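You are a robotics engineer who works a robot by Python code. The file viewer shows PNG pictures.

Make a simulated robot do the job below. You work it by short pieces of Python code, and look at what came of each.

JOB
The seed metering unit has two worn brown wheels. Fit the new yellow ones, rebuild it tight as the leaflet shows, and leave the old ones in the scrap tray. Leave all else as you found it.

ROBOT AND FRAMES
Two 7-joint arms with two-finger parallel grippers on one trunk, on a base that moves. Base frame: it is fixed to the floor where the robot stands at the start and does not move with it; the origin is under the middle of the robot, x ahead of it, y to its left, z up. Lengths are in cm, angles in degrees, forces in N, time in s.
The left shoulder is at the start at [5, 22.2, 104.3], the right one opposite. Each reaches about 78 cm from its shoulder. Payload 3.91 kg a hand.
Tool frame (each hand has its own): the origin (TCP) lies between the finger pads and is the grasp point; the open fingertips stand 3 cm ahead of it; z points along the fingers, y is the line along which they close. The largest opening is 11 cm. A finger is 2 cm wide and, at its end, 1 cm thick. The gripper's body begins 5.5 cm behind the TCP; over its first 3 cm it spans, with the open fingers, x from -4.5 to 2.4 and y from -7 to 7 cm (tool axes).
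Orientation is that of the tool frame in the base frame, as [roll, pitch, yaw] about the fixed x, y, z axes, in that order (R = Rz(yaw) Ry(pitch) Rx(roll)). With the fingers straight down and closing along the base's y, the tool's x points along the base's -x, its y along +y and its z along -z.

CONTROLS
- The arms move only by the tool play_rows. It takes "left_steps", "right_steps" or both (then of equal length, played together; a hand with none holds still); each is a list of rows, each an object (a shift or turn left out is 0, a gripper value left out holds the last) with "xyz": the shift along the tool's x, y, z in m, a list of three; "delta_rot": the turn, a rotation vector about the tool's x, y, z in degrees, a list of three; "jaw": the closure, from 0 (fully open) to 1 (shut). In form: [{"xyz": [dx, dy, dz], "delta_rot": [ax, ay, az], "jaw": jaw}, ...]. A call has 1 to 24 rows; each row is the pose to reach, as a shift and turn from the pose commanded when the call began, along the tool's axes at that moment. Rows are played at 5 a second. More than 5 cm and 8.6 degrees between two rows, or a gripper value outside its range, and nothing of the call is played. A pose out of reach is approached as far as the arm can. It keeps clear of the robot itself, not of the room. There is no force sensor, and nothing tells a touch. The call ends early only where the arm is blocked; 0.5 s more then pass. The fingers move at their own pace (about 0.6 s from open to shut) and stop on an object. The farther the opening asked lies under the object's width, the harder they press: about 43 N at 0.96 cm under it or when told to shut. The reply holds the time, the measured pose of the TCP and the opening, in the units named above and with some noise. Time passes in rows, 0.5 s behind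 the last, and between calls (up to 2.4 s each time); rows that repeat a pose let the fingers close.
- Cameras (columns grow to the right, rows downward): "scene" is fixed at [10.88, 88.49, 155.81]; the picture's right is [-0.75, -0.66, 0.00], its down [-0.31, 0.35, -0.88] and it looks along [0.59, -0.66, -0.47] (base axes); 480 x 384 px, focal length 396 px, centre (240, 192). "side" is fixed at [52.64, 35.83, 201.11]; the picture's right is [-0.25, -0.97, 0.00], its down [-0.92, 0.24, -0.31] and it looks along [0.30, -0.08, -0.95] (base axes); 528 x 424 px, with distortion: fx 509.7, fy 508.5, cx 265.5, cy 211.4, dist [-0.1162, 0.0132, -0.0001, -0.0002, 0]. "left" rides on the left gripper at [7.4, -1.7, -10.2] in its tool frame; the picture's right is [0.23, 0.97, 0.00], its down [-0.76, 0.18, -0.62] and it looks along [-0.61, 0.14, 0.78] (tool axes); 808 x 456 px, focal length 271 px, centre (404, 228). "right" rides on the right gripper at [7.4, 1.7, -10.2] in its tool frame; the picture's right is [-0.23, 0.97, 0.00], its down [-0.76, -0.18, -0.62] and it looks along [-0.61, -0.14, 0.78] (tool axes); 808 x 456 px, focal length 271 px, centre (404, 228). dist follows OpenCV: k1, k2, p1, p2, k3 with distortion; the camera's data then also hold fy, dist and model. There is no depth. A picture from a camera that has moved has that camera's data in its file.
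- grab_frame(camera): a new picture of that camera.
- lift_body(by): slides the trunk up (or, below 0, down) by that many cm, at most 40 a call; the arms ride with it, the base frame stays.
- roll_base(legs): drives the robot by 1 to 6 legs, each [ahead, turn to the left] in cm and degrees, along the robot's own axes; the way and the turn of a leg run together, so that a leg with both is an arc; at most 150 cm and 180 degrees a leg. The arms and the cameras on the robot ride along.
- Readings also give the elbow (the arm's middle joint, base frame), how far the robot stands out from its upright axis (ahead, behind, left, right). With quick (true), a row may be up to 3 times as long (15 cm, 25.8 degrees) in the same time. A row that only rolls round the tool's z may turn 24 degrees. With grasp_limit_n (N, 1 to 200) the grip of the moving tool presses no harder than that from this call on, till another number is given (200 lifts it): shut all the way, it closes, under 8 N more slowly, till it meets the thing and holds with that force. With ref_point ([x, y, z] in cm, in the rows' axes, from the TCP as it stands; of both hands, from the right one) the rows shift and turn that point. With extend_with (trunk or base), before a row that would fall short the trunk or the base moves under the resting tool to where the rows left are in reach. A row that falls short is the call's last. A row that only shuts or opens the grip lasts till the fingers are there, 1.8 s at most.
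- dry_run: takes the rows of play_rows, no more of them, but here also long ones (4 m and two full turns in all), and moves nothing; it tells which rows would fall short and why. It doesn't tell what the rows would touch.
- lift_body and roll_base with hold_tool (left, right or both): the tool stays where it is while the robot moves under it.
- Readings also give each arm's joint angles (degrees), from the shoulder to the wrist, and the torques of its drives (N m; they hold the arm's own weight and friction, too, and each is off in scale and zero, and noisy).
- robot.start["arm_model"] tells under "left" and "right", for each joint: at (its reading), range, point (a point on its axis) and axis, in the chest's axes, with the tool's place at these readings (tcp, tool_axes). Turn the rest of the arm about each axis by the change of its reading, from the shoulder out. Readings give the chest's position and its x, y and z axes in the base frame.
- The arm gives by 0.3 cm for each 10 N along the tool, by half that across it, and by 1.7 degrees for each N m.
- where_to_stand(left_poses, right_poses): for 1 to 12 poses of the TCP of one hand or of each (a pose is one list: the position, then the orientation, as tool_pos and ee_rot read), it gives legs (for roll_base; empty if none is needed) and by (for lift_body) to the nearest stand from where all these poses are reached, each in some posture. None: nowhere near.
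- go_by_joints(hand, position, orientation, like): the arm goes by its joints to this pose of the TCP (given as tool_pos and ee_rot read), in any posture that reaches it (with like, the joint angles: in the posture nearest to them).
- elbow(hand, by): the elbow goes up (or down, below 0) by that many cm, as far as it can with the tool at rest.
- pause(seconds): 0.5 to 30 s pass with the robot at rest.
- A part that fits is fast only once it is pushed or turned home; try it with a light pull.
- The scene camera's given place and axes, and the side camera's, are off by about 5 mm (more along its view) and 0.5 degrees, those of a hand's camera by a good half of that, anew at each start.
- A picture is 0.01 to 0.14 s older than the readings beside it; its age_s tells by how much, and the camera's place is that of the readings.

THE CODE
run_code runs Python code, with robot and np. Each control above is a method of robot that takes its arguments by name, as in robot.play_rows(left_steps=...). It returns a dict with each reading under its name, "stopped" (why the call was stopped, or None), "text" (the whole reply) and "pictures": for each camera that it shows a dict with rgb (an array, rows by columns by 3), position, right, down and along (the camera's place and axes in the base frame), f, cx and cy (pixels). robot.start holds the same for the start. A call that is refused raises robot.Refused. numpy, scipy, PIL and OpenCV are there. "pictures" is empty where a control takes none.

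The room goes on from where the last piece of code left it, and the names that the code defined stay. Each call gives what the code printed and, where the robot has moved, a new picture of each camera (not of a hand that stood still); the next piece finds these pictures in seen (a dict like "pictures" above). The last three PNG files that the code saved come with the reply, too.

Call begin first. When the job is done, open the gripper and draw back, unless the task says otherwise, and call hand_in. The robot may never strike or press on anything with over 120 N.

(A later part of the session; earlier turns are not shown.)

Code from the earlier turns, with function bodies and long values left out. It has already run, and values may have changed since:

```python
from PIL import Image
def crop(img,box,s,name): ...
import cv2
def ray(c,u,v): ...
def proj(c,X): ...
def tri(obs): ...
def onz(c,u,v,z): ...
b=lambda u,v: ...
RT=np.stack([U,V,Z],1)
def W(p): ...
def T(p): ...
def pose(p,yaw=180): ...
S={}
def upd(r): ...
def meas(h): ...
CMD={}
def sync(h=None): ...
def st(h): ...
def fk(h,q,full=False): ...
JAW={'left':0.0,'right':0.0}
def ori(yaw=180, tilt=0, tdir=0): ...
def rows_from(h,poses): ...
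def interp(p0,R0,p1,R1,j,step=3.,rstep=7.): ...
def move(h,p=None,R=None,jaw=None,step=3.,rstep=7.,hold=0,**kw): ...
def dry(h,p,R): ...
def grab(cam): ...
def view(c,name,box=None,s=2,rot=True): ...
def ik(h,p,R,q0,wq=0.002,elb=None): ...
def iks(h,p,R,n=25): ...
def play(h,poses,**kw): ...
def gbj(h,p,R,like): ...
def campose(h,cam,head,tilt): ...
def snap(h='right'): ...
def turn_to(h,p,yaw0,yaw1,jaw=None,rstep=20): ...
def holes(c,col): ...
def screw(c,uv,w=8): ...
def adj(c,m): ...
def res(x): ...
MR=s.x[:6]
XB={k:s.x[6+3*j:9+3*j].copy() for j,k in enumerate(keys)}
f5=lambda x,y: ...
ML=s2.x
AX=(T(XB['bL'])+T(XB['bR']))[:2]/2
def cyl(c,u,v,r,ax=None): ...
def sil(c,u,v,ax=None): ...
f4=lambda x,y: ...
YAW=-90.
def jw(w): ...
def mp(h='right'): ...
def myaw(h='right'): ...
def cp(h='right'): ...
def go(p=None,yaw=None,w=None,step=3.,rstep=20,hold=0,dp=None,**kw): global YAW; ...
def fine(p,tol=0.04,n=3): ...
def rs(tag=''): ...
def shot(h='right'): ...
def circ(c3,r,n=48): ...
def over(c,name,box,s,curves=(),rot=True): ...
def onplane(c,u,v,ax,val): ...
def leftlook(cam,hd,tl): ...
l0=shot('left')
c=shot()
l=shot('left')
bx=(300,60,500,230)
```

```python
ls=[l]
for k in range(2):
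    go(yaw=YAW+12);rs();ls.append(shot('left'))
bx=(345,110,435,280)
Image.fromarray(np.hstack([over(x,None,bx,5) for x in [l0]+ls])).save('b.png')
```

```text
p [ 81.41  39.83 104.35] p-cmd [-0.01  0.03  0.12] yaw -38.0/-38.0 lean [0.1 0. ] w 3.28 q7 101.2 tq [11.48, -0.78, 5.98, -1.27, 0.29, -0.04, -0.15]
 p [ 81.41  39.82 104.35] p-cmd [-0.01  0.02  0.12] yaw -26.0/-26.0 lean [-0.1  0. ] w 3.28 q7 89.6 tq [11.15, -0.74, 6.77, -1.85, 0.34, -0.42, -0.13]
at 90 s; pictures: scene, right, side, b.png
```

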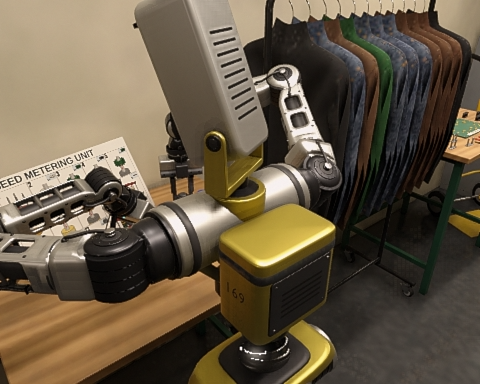

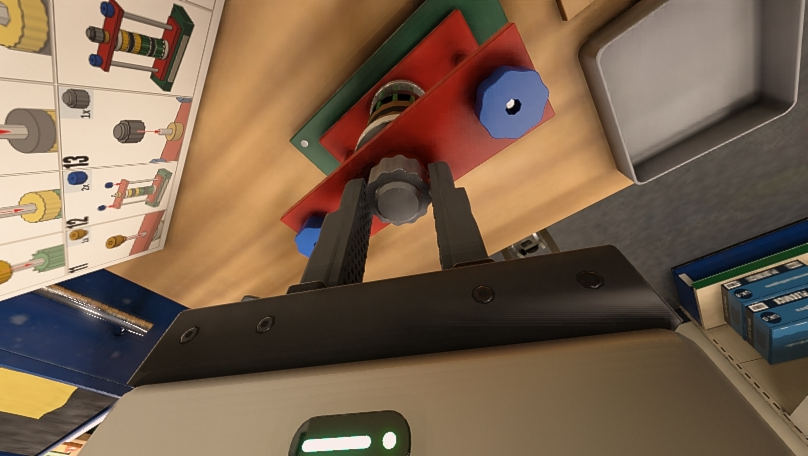

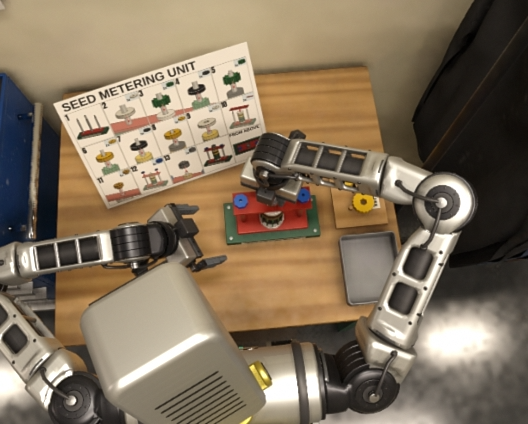

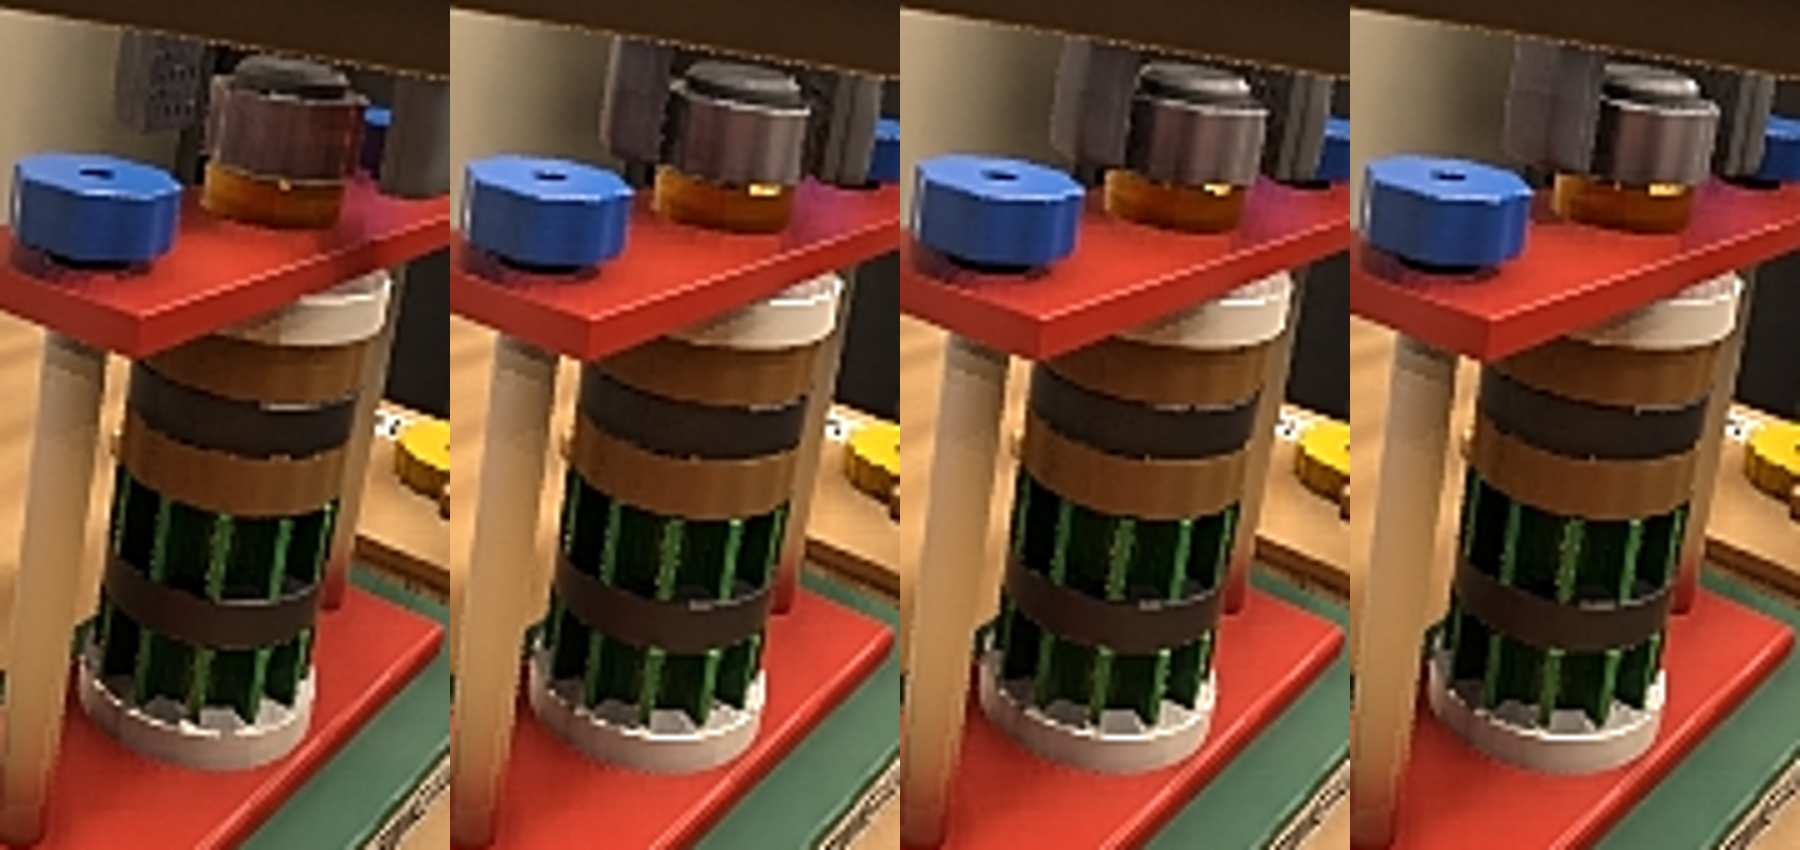

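```python
cA=shot()
for k in range(3):
    go(dp=[0,0,0.12],hold=1);rs()
ls=[ls[-1],shot('left')];cB=shot()
Image.fromarray(np.hstack([over(x,None,(345,200,435,280),8) for x in ls])).save('b.png')
Image.fromarray(np.hstack([over(x,None,(340,130,460,250),6) for x in (cA,cB)])).save('a.png')
```

```text
p [ 81.42  39.81 104.35] p-cmd [0.   0.01 0.  ] yaw -25.9/-26.0 lean [-0.2  0.1] w 3.28 q7 89.4 tq [12.71, -0.77, 6.81, -3.09, -0.1, -0.42, -0.02]
 p [ 81.42  39.81 104.35] p-cmd [ 0.    0.01 -0.12] yaw -26.0/-26.0 lean [-0.3  0.1] w 3.28 q7 89.3 tq [13.87, -0.1, 7.83, -3.3, -0.2, -0.48, -0.07]
 p [ 81.42  39.81 104.35] p-cmd [ 0.    0.01 -0.24] yaw -26.0/-26.0 lean [-0.4  0.1] w 3.28 q7 89.3 tq [14.85, 0.37, 8.76, -3.77, -0.27, -0.47, -0.04]
at 91 s; pictures: scene, side, b.png, a.png
```

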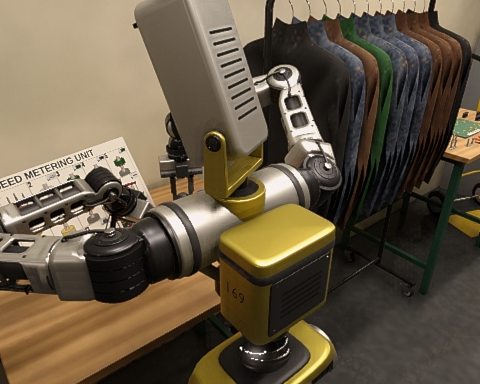

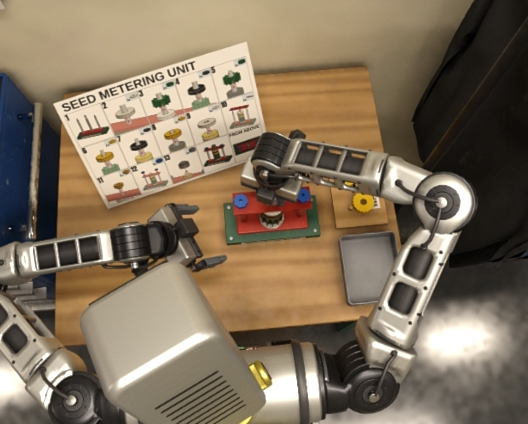

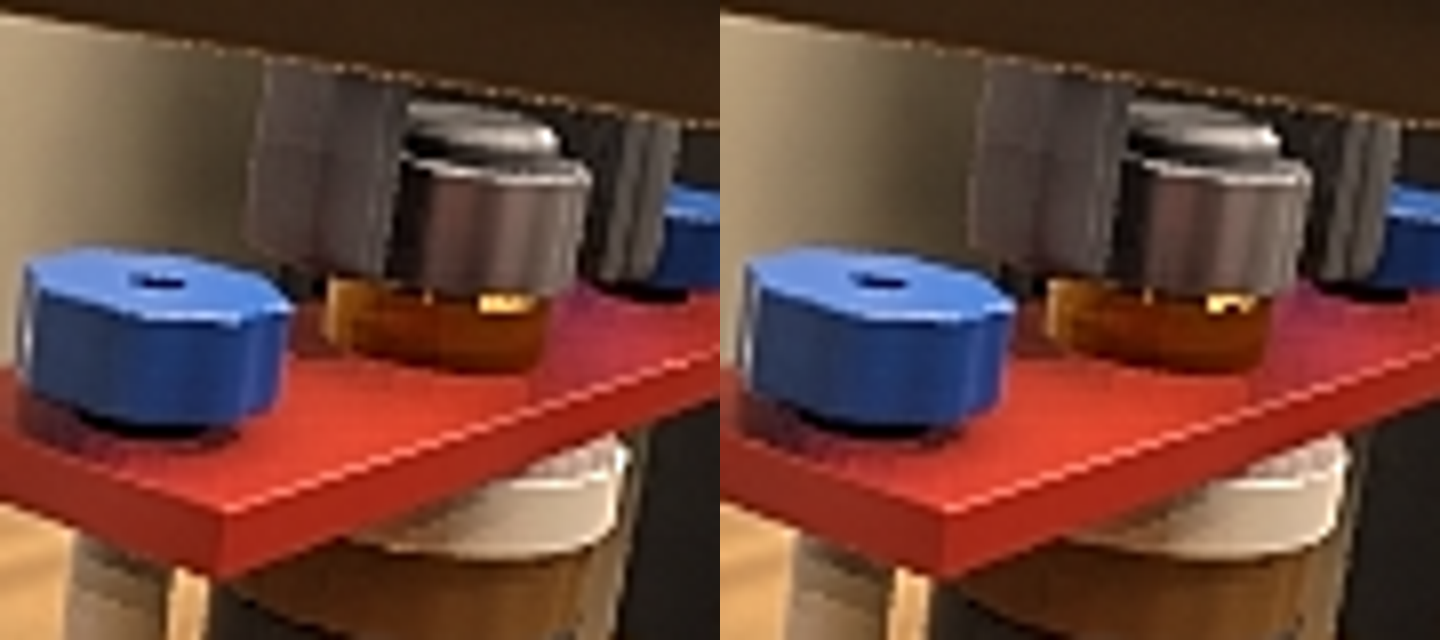

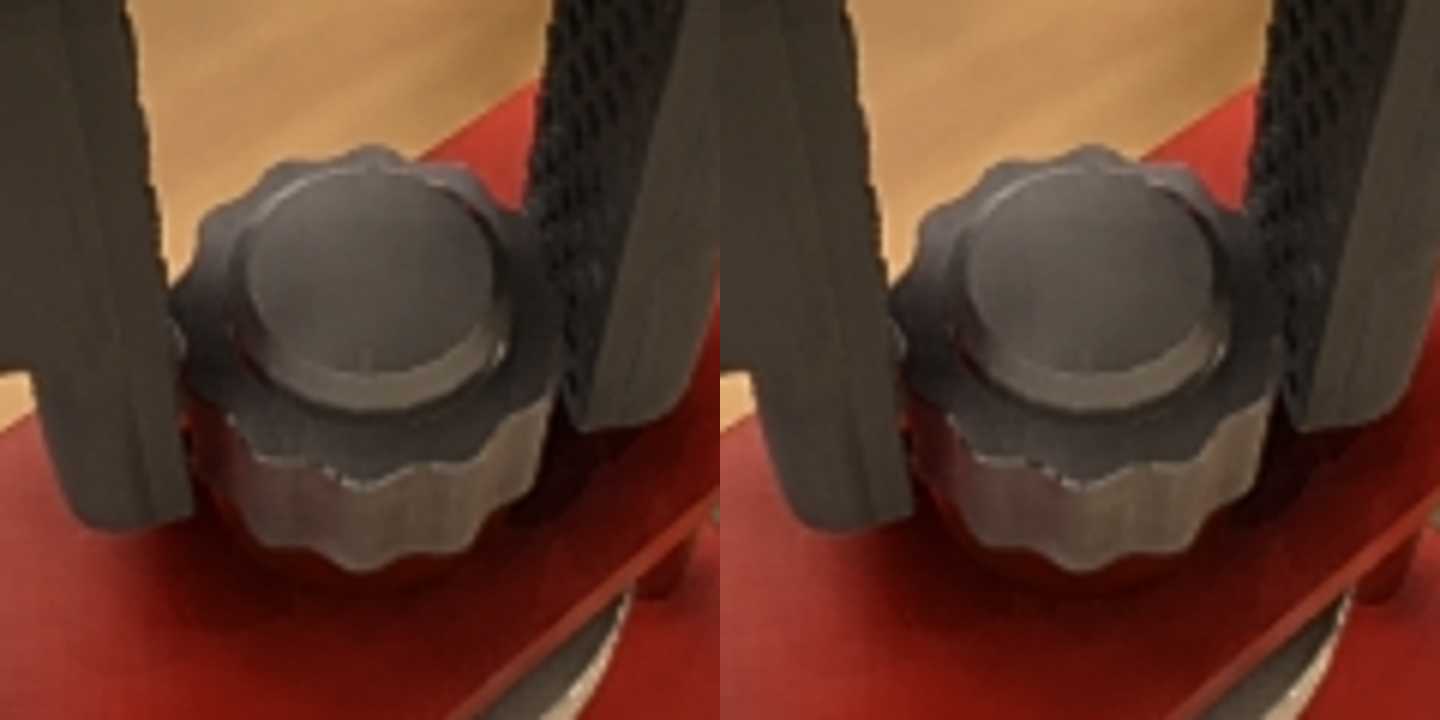

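```python
go(dp=[0,0,-0.12])
for k in range(8):
    go(yaw=YAW+30,rstep=12);rs()
l=shot('left');over(l,'b.png',(325,180,455,290),8)
```

```text
p [ 81.39  39.84 104.39] p-cmd [-0.02  0.05 -0.08] yaw 3.6/4.0 lean [-0.   0.2] w 3.28 q7 61.4 tq [13.47, -0.54, 8.32, -2.9, -0.54, -0.85, -0.1]
 p [ 81.42  39.81 104.44] p-cmd [ 0.    0.01 -0.03] yaw 33.9/34.0 lean [-0.3 -0.3] w 3.28 q7 32.1 tq [12.44, -1.71, 8.69, -2.96, -0.11, -1.32, -0.12]
 p [ 81.48  39.62 104.45] p-cmd [ 0.07 -0.18 -0.02] yaw 63.5/64.0 lean [-0.2 -0.2] w 3.28 q7 3.0 tq [12.3, -1.61, 7.97, -2.42, -0.23, -1.27, -0.15]
 p [ 81.52  39.6  104.48] p-cmd [ 0.11 -0.19  0.01] yaw 93.6/94.0 lean [ 0.  -0.3] w 3.28 q7 -26.1 tq [12.98, -2.58, 8.69, -1.37, 0.23, -1.44, -0.11]
 p [ 81.57  39.64 104.52] p-cmd [ 0.15 -0.16  0.05] yaw 123.7/124.0 lean [-0.2 -0.1] w 3.28 q7 -55.8 tq [12.42, -2.1, 8.49, -1.49, 0.23, -1.25, -0.09]
 p [ 81.6   39.68 104.54] p-cmd [ 0.19 -0.12  0.07] yaw 153.7/154.0 lean [0.2 0.1] w 3.28 q7 -85.5 tq [12.38, -2.53, 8.85, -0.88, 0.75, -0.82, -0.14]
 p [ 81.58  39.73 104.62] p-cmd [ 0.17 -0.06  0.15] yaw 183.5/184.0 lean [0.3 0.3] w 3.28 q7 -114.6 tq [11.16, -1.67, 7.41, 0.34, 0.82, -0.66, -0.08]
 p [ 81.52  39.78 104.47] p-cmd [ 0.11 -0.01  0.  ] yaw 213.6/214.0 lean [0.2 0.2] w 3.28 q7 -144.6 tq [12.54, -1.09, 8.03, -0.88, 0.44, -0.57, -0.09]
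at 99 s; pictures: scene, right, side, b.png
```

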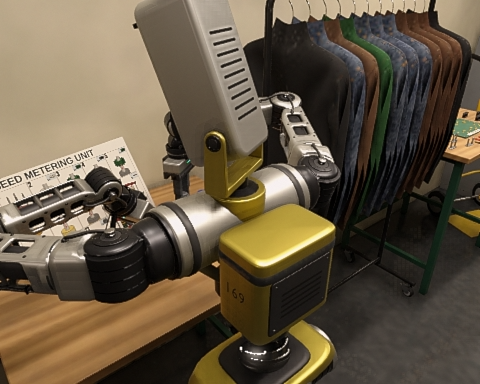

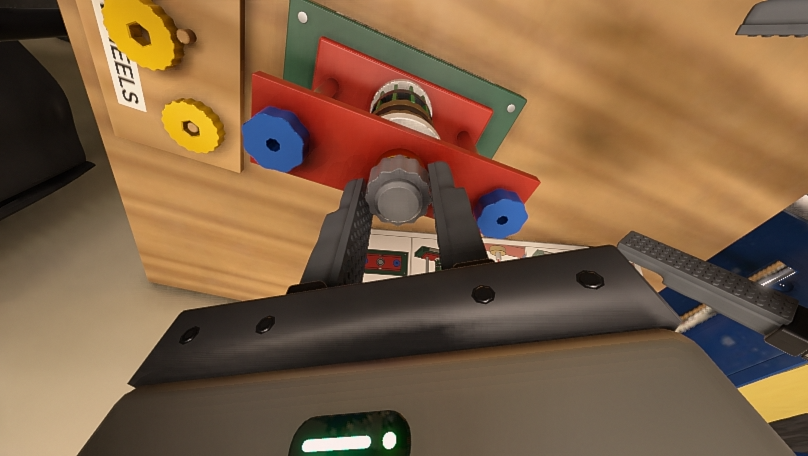

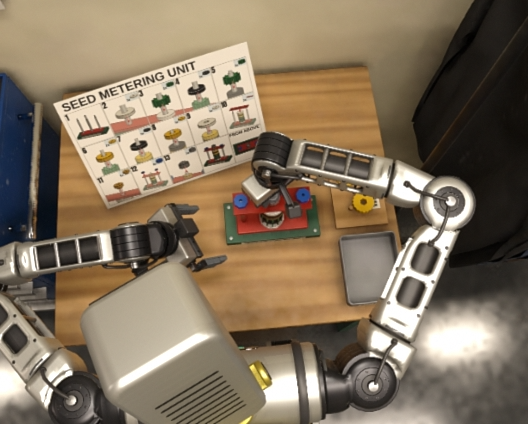

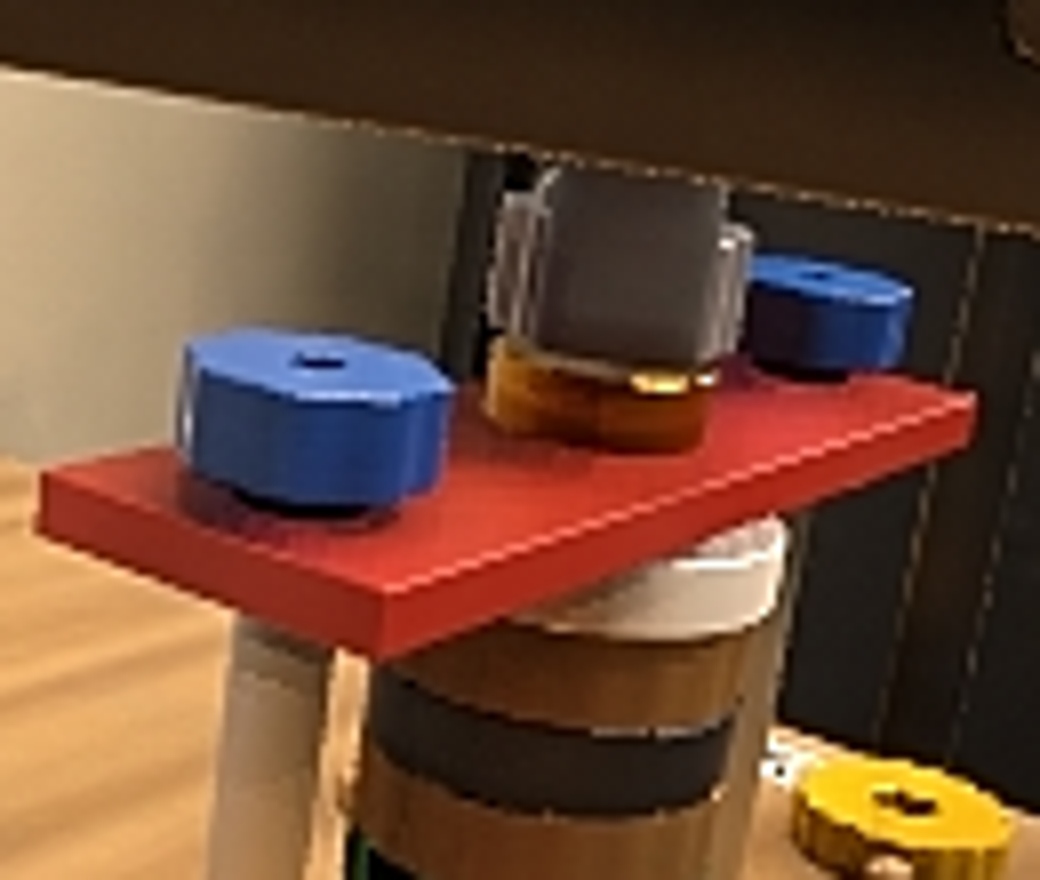

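```python
for k in range(4):
    go(dp=[0,0,0.12],hold=1);rs()
    if (mp()-cp())[2]<-0.3: break
l=shot('left');over(l,'b.png',(325,180,455,290),8)
```

```text
p [ 81.53  39.77 104.47] p-cmd [ 0.11 -0.02 -0.12] yaw 213.7/214.0 lean [0.1 0.3] w 3.28 q7 -144.8 tq [12.17, -0.34, 7.34, -0.18, 0.37, -0.05, -0.11]
 p [ 81.53  39.77 104.47] p-cmd [ 0.11 -0.02 -0.24] yaw 213.8/214.0 lean [0.1 0.4] w 3.28 q7 -144.8 tq [13.18, -0.54, 7.45, -0.2, 0.53, 0.19, -0.15]
 p [ 81.53  39.77 104.47] p-cmd [ 0.11 -0.02 -0.36] yaw 213.8/214.0 lean [-0.   0.4] w 3.28 q7 -144.9 tq [14.63, -0.34, 8.44, -0.93, 0.53, 0.35, -0.04]
at 100 s; pictures: scene, side, b.png
```

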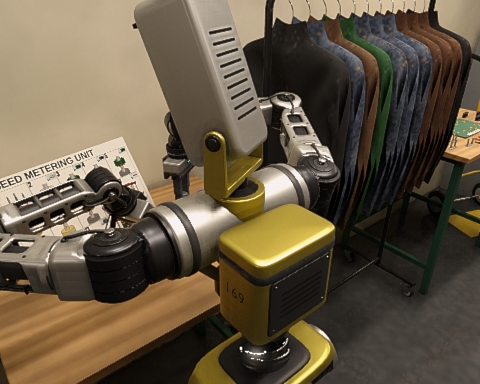

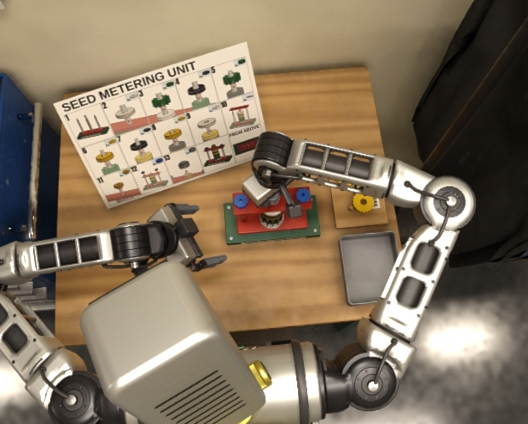

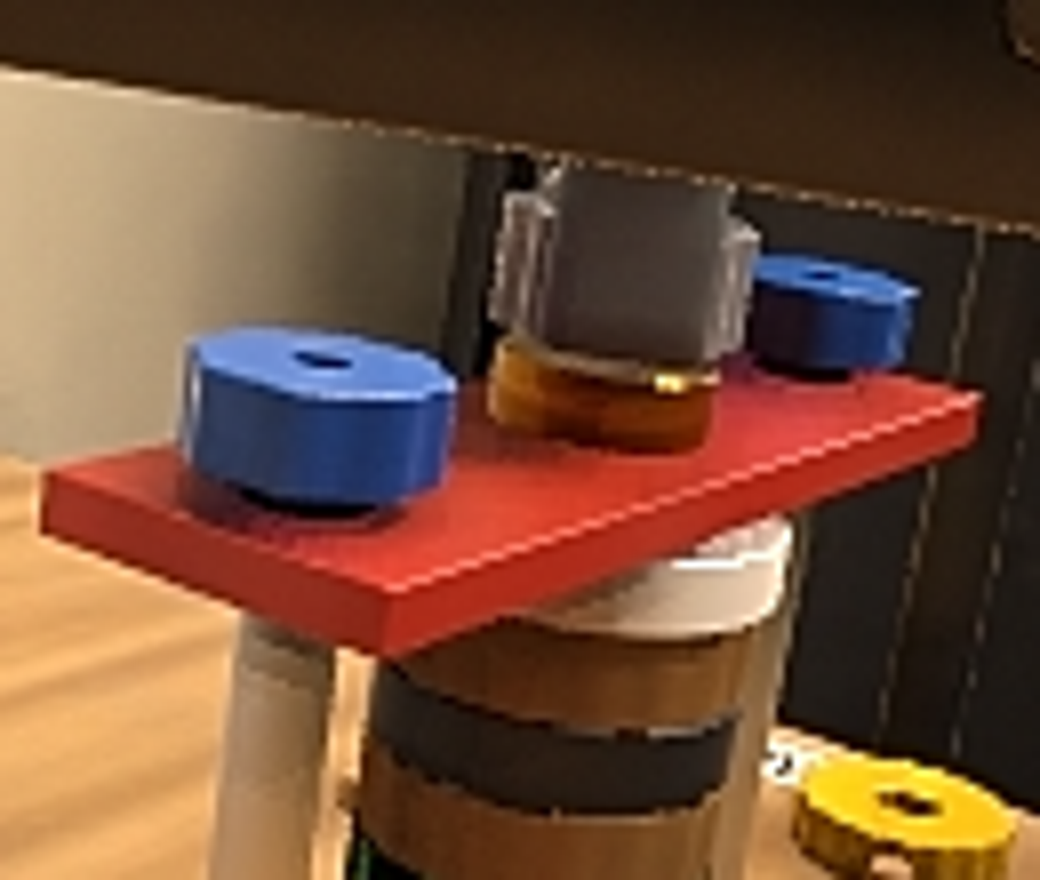

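```python
go(dp=[0,0,-0.36]);go(w=5.0,hold=2);rs()
go(yaw=-90,rstep=22);rs()
l=shot('left');c=shot()
Image.fromarray(np.hstack([over(x,None,(345,215,415,280),12) for x in (l0,l)])).save('b.png')
over(c,'a.png',(320,120,480,250),7,[circ([*AX,102.75],1.6),circ([*AX,103.0],1.15)])
```

```text
p [ 81.51  39.89 104.45] p-cmd [ 0.09  0.1  -0.02] yaw 213.8/214.0 lean [0.1 0.1] w 4.97 q7 -144.6 tq [12.24, -0.5, 6.69, -1.42, -0.07, 0.07, 0.02]
 p [ 81.5   39.75 104.59] p-cmd [ 0.08 -0.05  0.12] yaw -90.2/-90.0 lean [0.1 0.3] w 4.97 q7 149.7 tq [12.32, -0.93, 5.53, -2.39, -0.23, 0.0, 0.0]
at 105 s; pictures: scene, right, side, b.png, a.png
```

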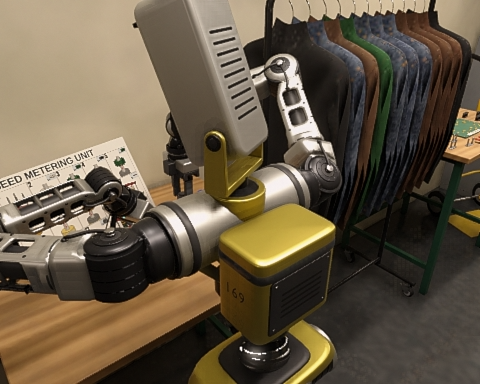

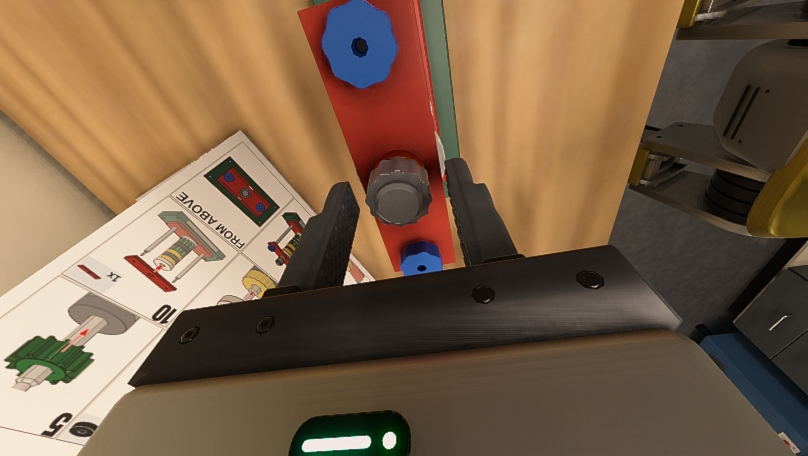

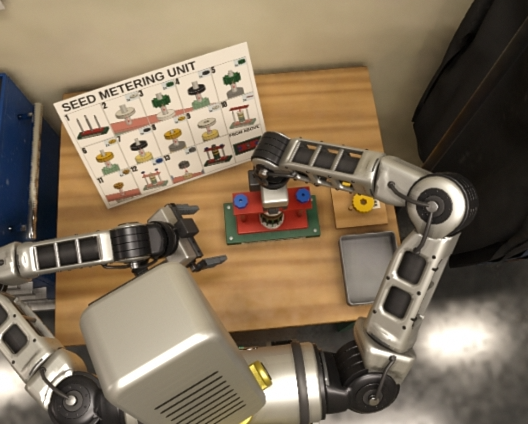

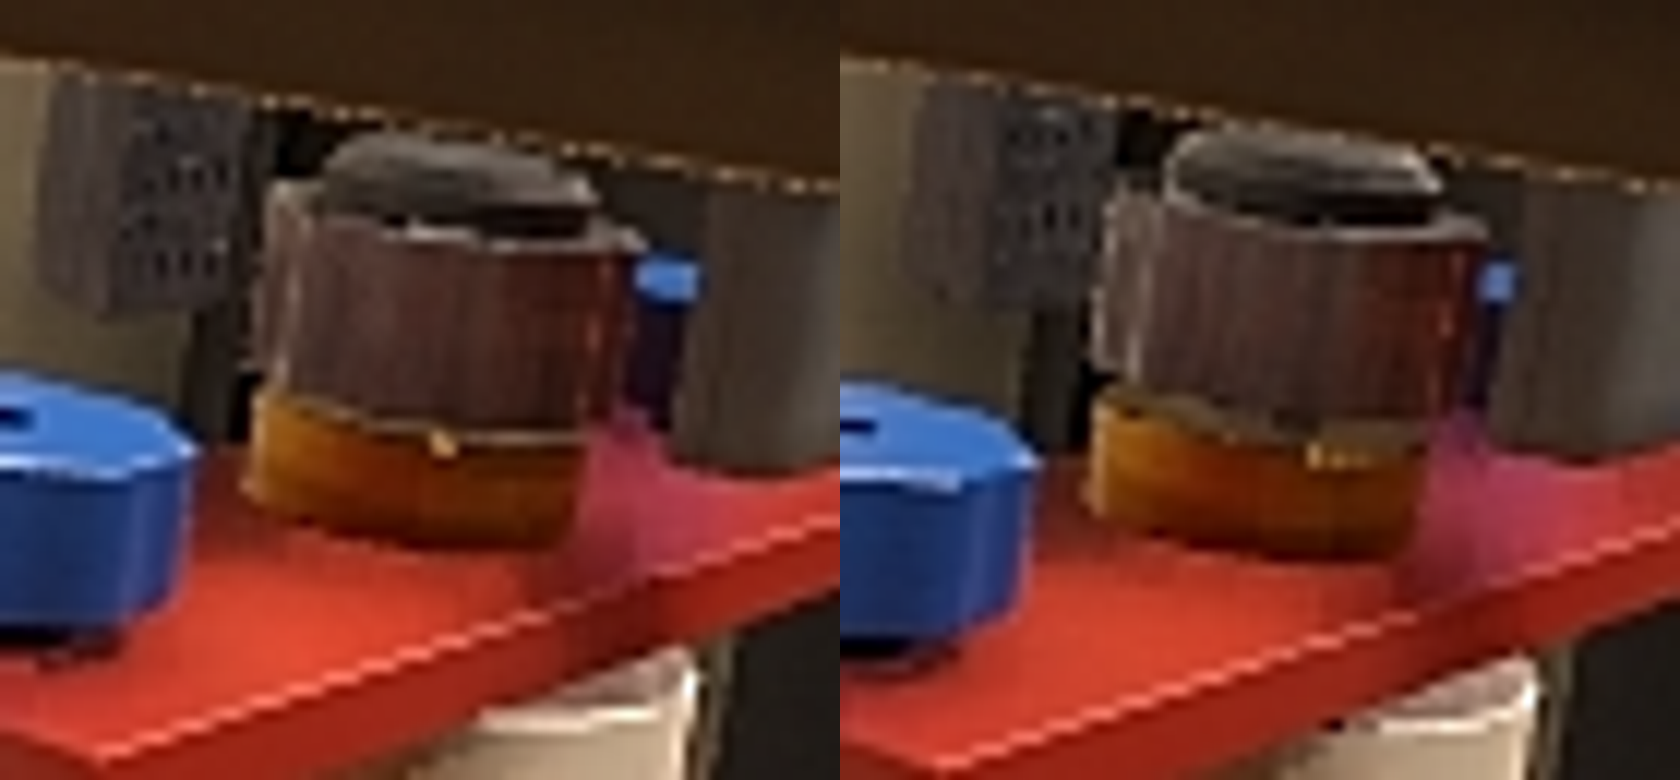

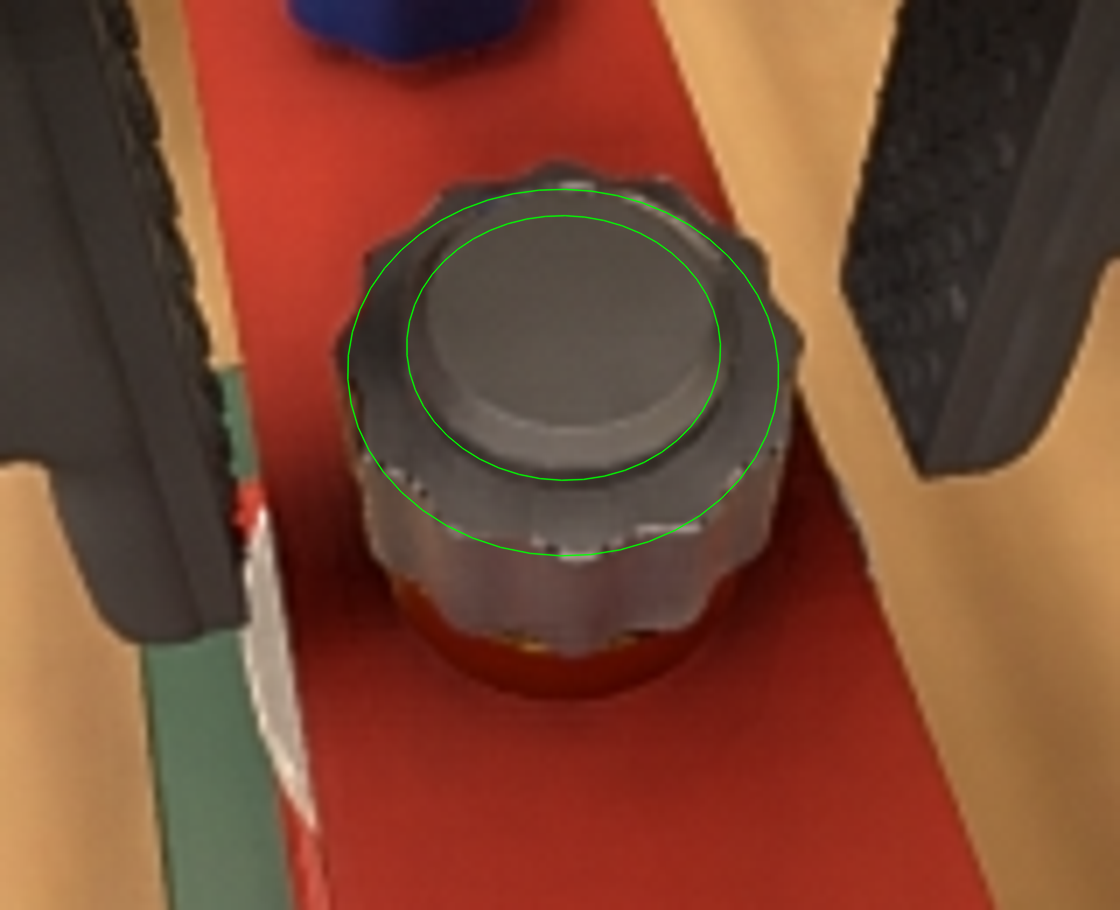

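```python
TURN={'cap':304}
def unscrew(name,y1=214,pull=0.3,pitch=0.2,dy=38):
    go(w=0,grasp_limit_n=25);rs('grip');y0=YAW
    go(dp=[0,0,pull]);rs('pull')
    free=False
    while YAW<y1-1:
        d=min(dy,y1-YAW);go(yaw=YAW+d,rstep=13);TURN[name]+=d
        e=(mp()-cp())[2];print(' turn',TURN[name],'p',mp(),'e',mp()-cp(),'t7',S['right_joint torques'][6],'t1',S['right_joint torques'][0])
        if e>-0.15:
            go(dp=[0,0,0.2],hold=1);e=(mp()-cp())[2];print('   lift',mp(),e)
            if e>-0.15:
                go(dp=[0,0,0.25],hold=1);e=(mp()-cp())[2];print('   lift',mp(),e)
                if e>-0.15: free=True;break
    return free
print(unscrew('cap'))
l=shot('left');over(l,'b.png',(325,180,455,290),8)
```

```text
grip p [ 81.51  39.77 104.6 ] p-cmd [ 0.09 -0.02  0.13] yaw -90.2/-90.0 lean [0.2 0.3] w 3.27 q7 149.8 tq [11.53, -0.23, 5.0, -2.87, -0.07, 0.11, -0.08]
pull p [ 81.51  39.77 104.6 ] p-cmd [ 0.09 -0.02 -0.17] yaw -90.2/-90.0 lean [0.  0.3] w 3.27 q7 149.7 tq [14.37, 0.89, 6.99, -3.58, -0.12, 0.26, -0.07]
 turn 342 p [ 81.48  39.82 104.75] e [ 0.06  0.02 -0.02] t7 -0.07 t1 11.98
   lift [ 81.49  39.82 104.76] -0.20800000000001262
 turn 380 p [ 81.45  39.8  105.  ] e [0.04 0.01 0.03] t7 -0.1 t1 12.14
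   lift [ 81.48  39.76 105.04] -0.12800000000001432
   lift [ 81.3   39.84 105.41] -0.008000000000023988
True
at 110 s; pictures: scene, right, side, b.png
```

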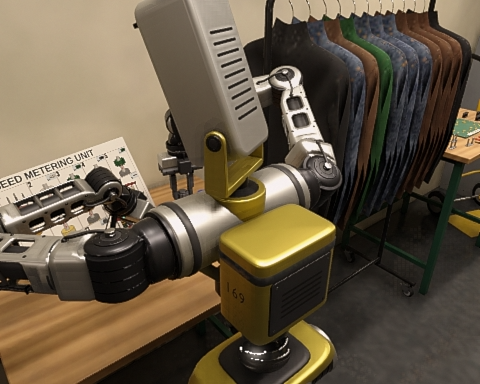

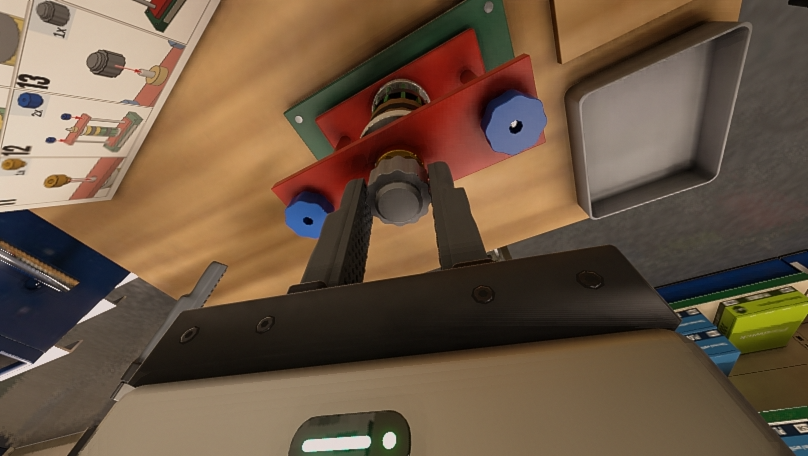

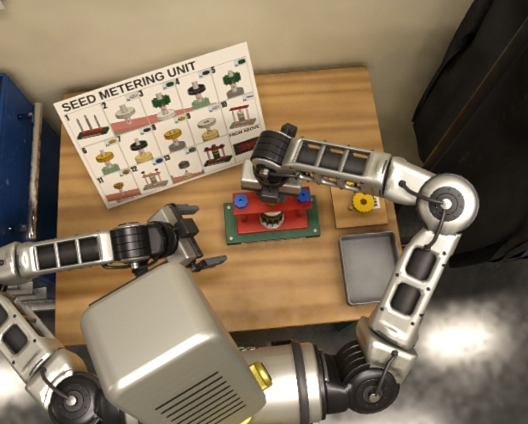

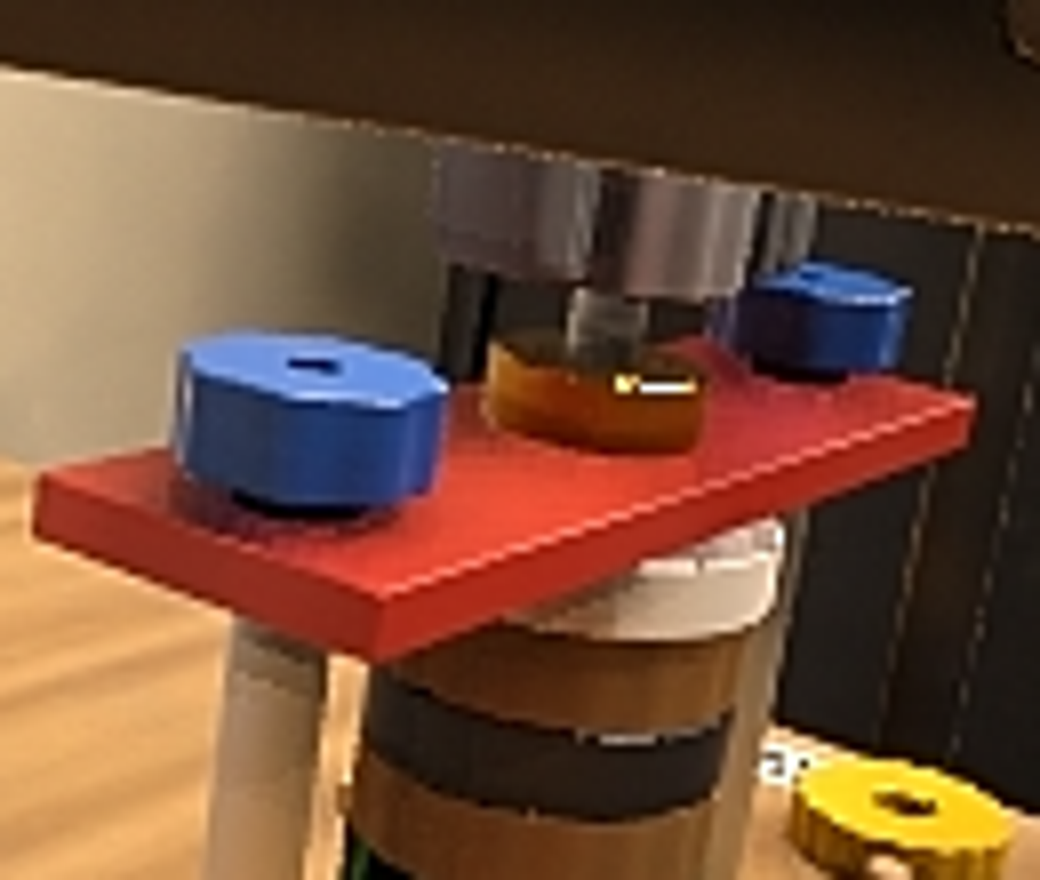

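```python
go(dp=[0,0,2.5],step=0.8);rs()
l=shot('left');over(l,'b.png',(325,180,455,290),8)
def leftpark():
    move('left',[80,72,112],ori(140,30,-40),step=3,rstep=6);move('left',[80,80,114],ori(160,30,-20))
leftpark();st('left')
go(yaw=150);go([70,45,108]);go([63,55,96],yaw=150);rs();print(T(S['right_elbow']))
```

```text
p [ 81.71  39.8  108.12] p-cmd [0.3  0.01 0.2 ] yaw -14.0/-14.0 lean [0.1 0.2] w 3.27 q7 76.7 tq [12.15, -0.95, 5.98, -2.44, -0.06, 0.13, -0.05]
left T[ 80.35  80.24 114.1 ] rot[179.9  30.2 160.1] w 10.99 q [95.3, 78.3, -68.2, 123.7, -87.6, 84.6, -153.3] tq [7.11, -0.02, 5.21, -1.86, -0.14, -0.39, 0.06] stop None err[0.35 0.24 0.1 ]
 p [63.28 55.25 95.82] p-cmd [ 0.28  0.25 -0.18] yaw 149.8/150.0 lean [-0.   0.1] w 3.27 q7 -32.9 tq [10.36, 1.85, 6.28, -0.31, -0.17, -0.1, -0.02]
[ 73.5   30.16 125.15]
at 119 s; pictures: scene, right, left, side, b.png
```

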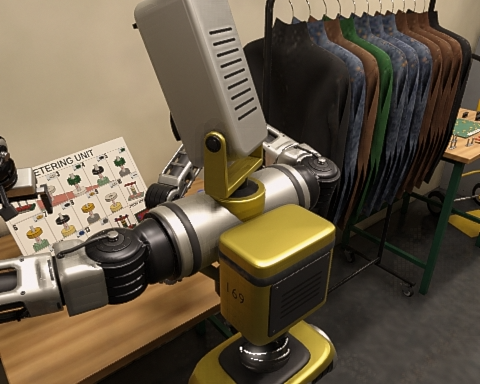

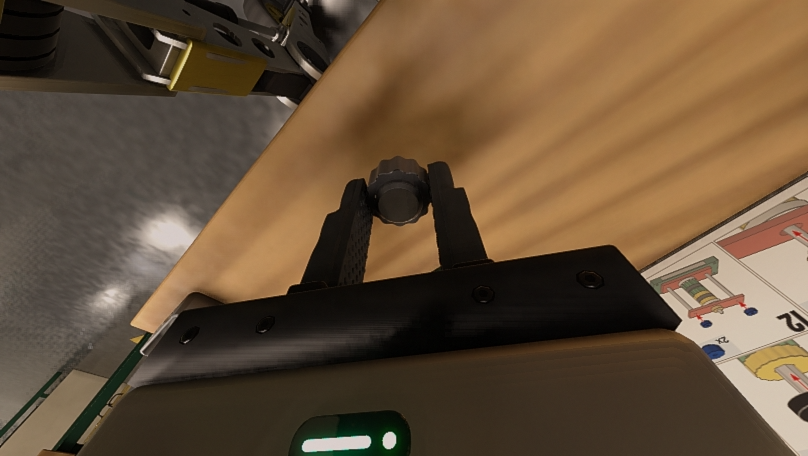

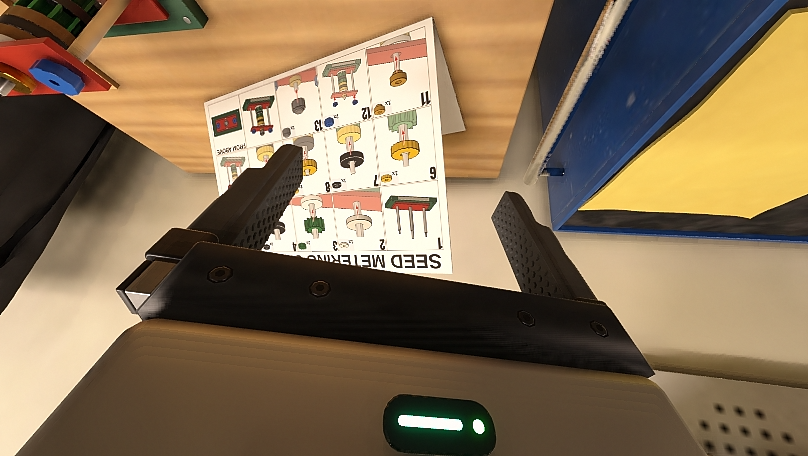

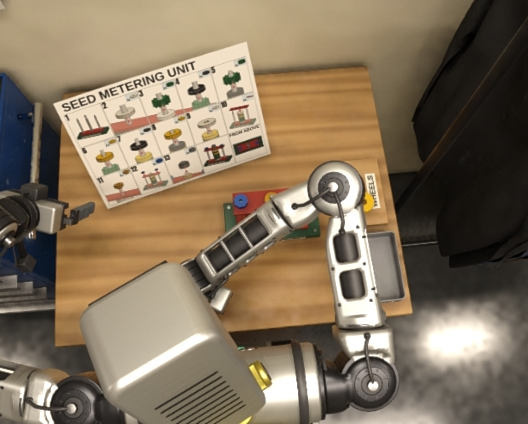

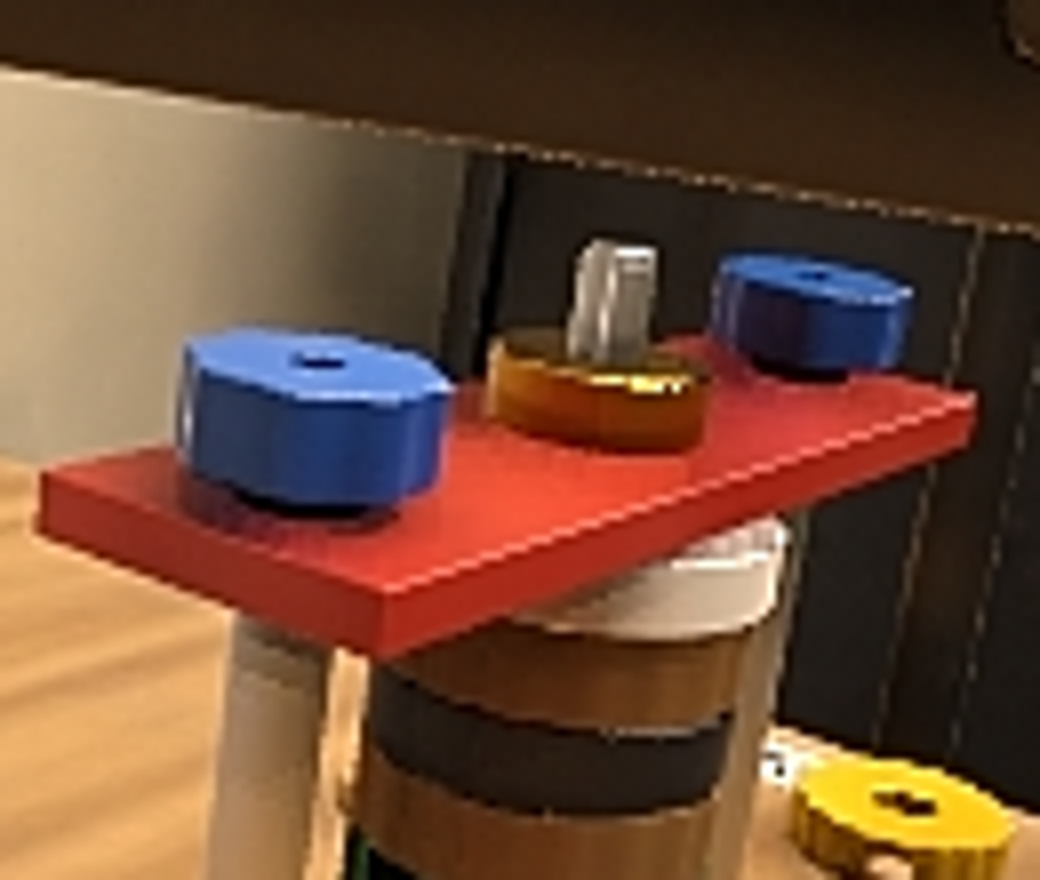

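```python
def descend(zmin,dz=0.15,thr=0.2,verbose=True):
    e0=(mp()-cp())[2];zs=[mp()[2]]
    while mp()[2]>zmin:
        go(dp=[0,0,-dz]);e=(mp()-cp())[2]-e0;zs.append(mp()[2])
        if e>thr:
            if verbose: print('contact at',mp(),'e',round(e,2),np.array(zs))
            return True
    if verbose: print('no contact',mp(),np.array(zs))
    return False
go([63,55,89.2],step=1.5);rs()
descend(87.3);rs()
PARK={}
```

```text
p [62.87 55.12 89.2 ] p-cmd [-0.13  0.12  0.  ] yaw 149.8/150.0 lean [-0.   0.1] w 3.27 q7 -29.4 tq [9.93, 0.69, 5.64, 0.52, -0.16, -0.07, 0.0]
contact at [63.   55.17 88.1 ] e 0.25 [89.2  89.03 88.92 88.65 88.56 88.44 88.24 88.23 88.1  88.1 ]
 p [63.   55.17 88.1 ] p-cmd [-0.    0.17  0.25] yaw 149.8/150.0 lean [0.1 0.1] w 3.27 q7 -29.4 tq [8.89, 0.29, 4.75, 0.16, -0.2, 0.0, 0.01]
at 125 s; pictures: scene, right, side
```

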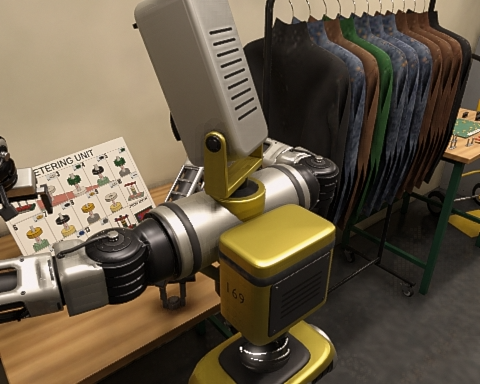

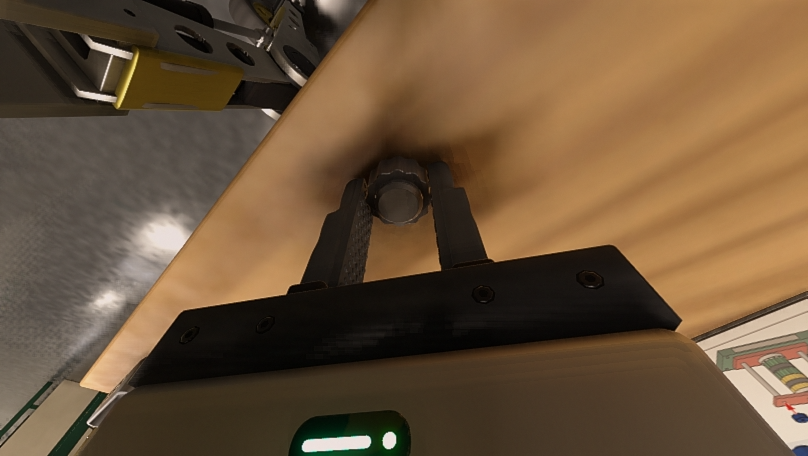

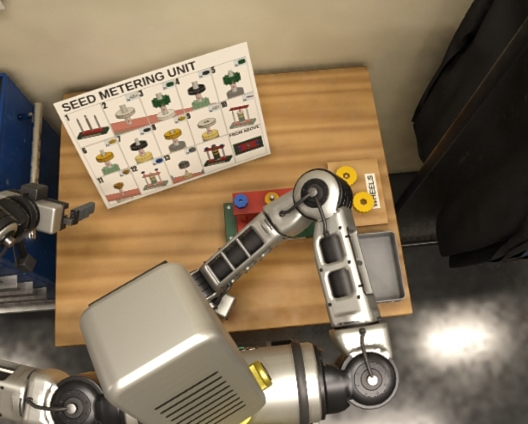

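```python
go(dp=[0,0,0.15]);PARK['cap']=(mp().copy(),YAW);HOLD={'cap':shot()}
go(w=5.0,hold=2);go(dp=[0,0,3],step=1.5);c1=shot()
go([66,52,108]);BL=T(XB['bL'])[:2];BR=T(XB['bR'])[:2]
go([*BL,107.5]);go(yaw=-90,rstep=22);fine([*BL,107.5]);c2=shot();rs()
go(dp=[0,0,-4.1],step=1.5);fine([*BL,103.4],tol=0.08,n=2);rs()
c=shot();over(c,'a.png',(300,100,500,250),6,[circ([*BL,101.58],1.5),circ([*BL,101.58],0.35)])
over(c2,'b.png',(300,70,500,260),6,[circ([*BL,101.58],1.5),circ([*BL,101.58],0.35),circ([*AX,102.4],0.45),circ([*AX,101.0],1.45)])
over(c1,'c.png',(300,70,500,260),3)
```

```text
p [ 81.59  46.41 107.5 ] p-cmd [-0.01  0.14 -0.04] yaw -89.8/-90.0 lean [0.3 0. ] w 5.06 q7 151.7 tq [12.16, 1.6, 5.18, -3.55, -0.03, 0.12, -0.05]
 p [ 81.53  46.46 103.38] p-cmd [-0.01  0.11  0.11] yaw -89.8/-90.0 lean [0.3 0. ] w 5.06 q7 153.2 tq [11.6, 1.22, 4.78, -2.71, -0.11, -0.05, -0.07]
at 136 s; pictures: scene, right, side, a.png, b.png, c.png
```

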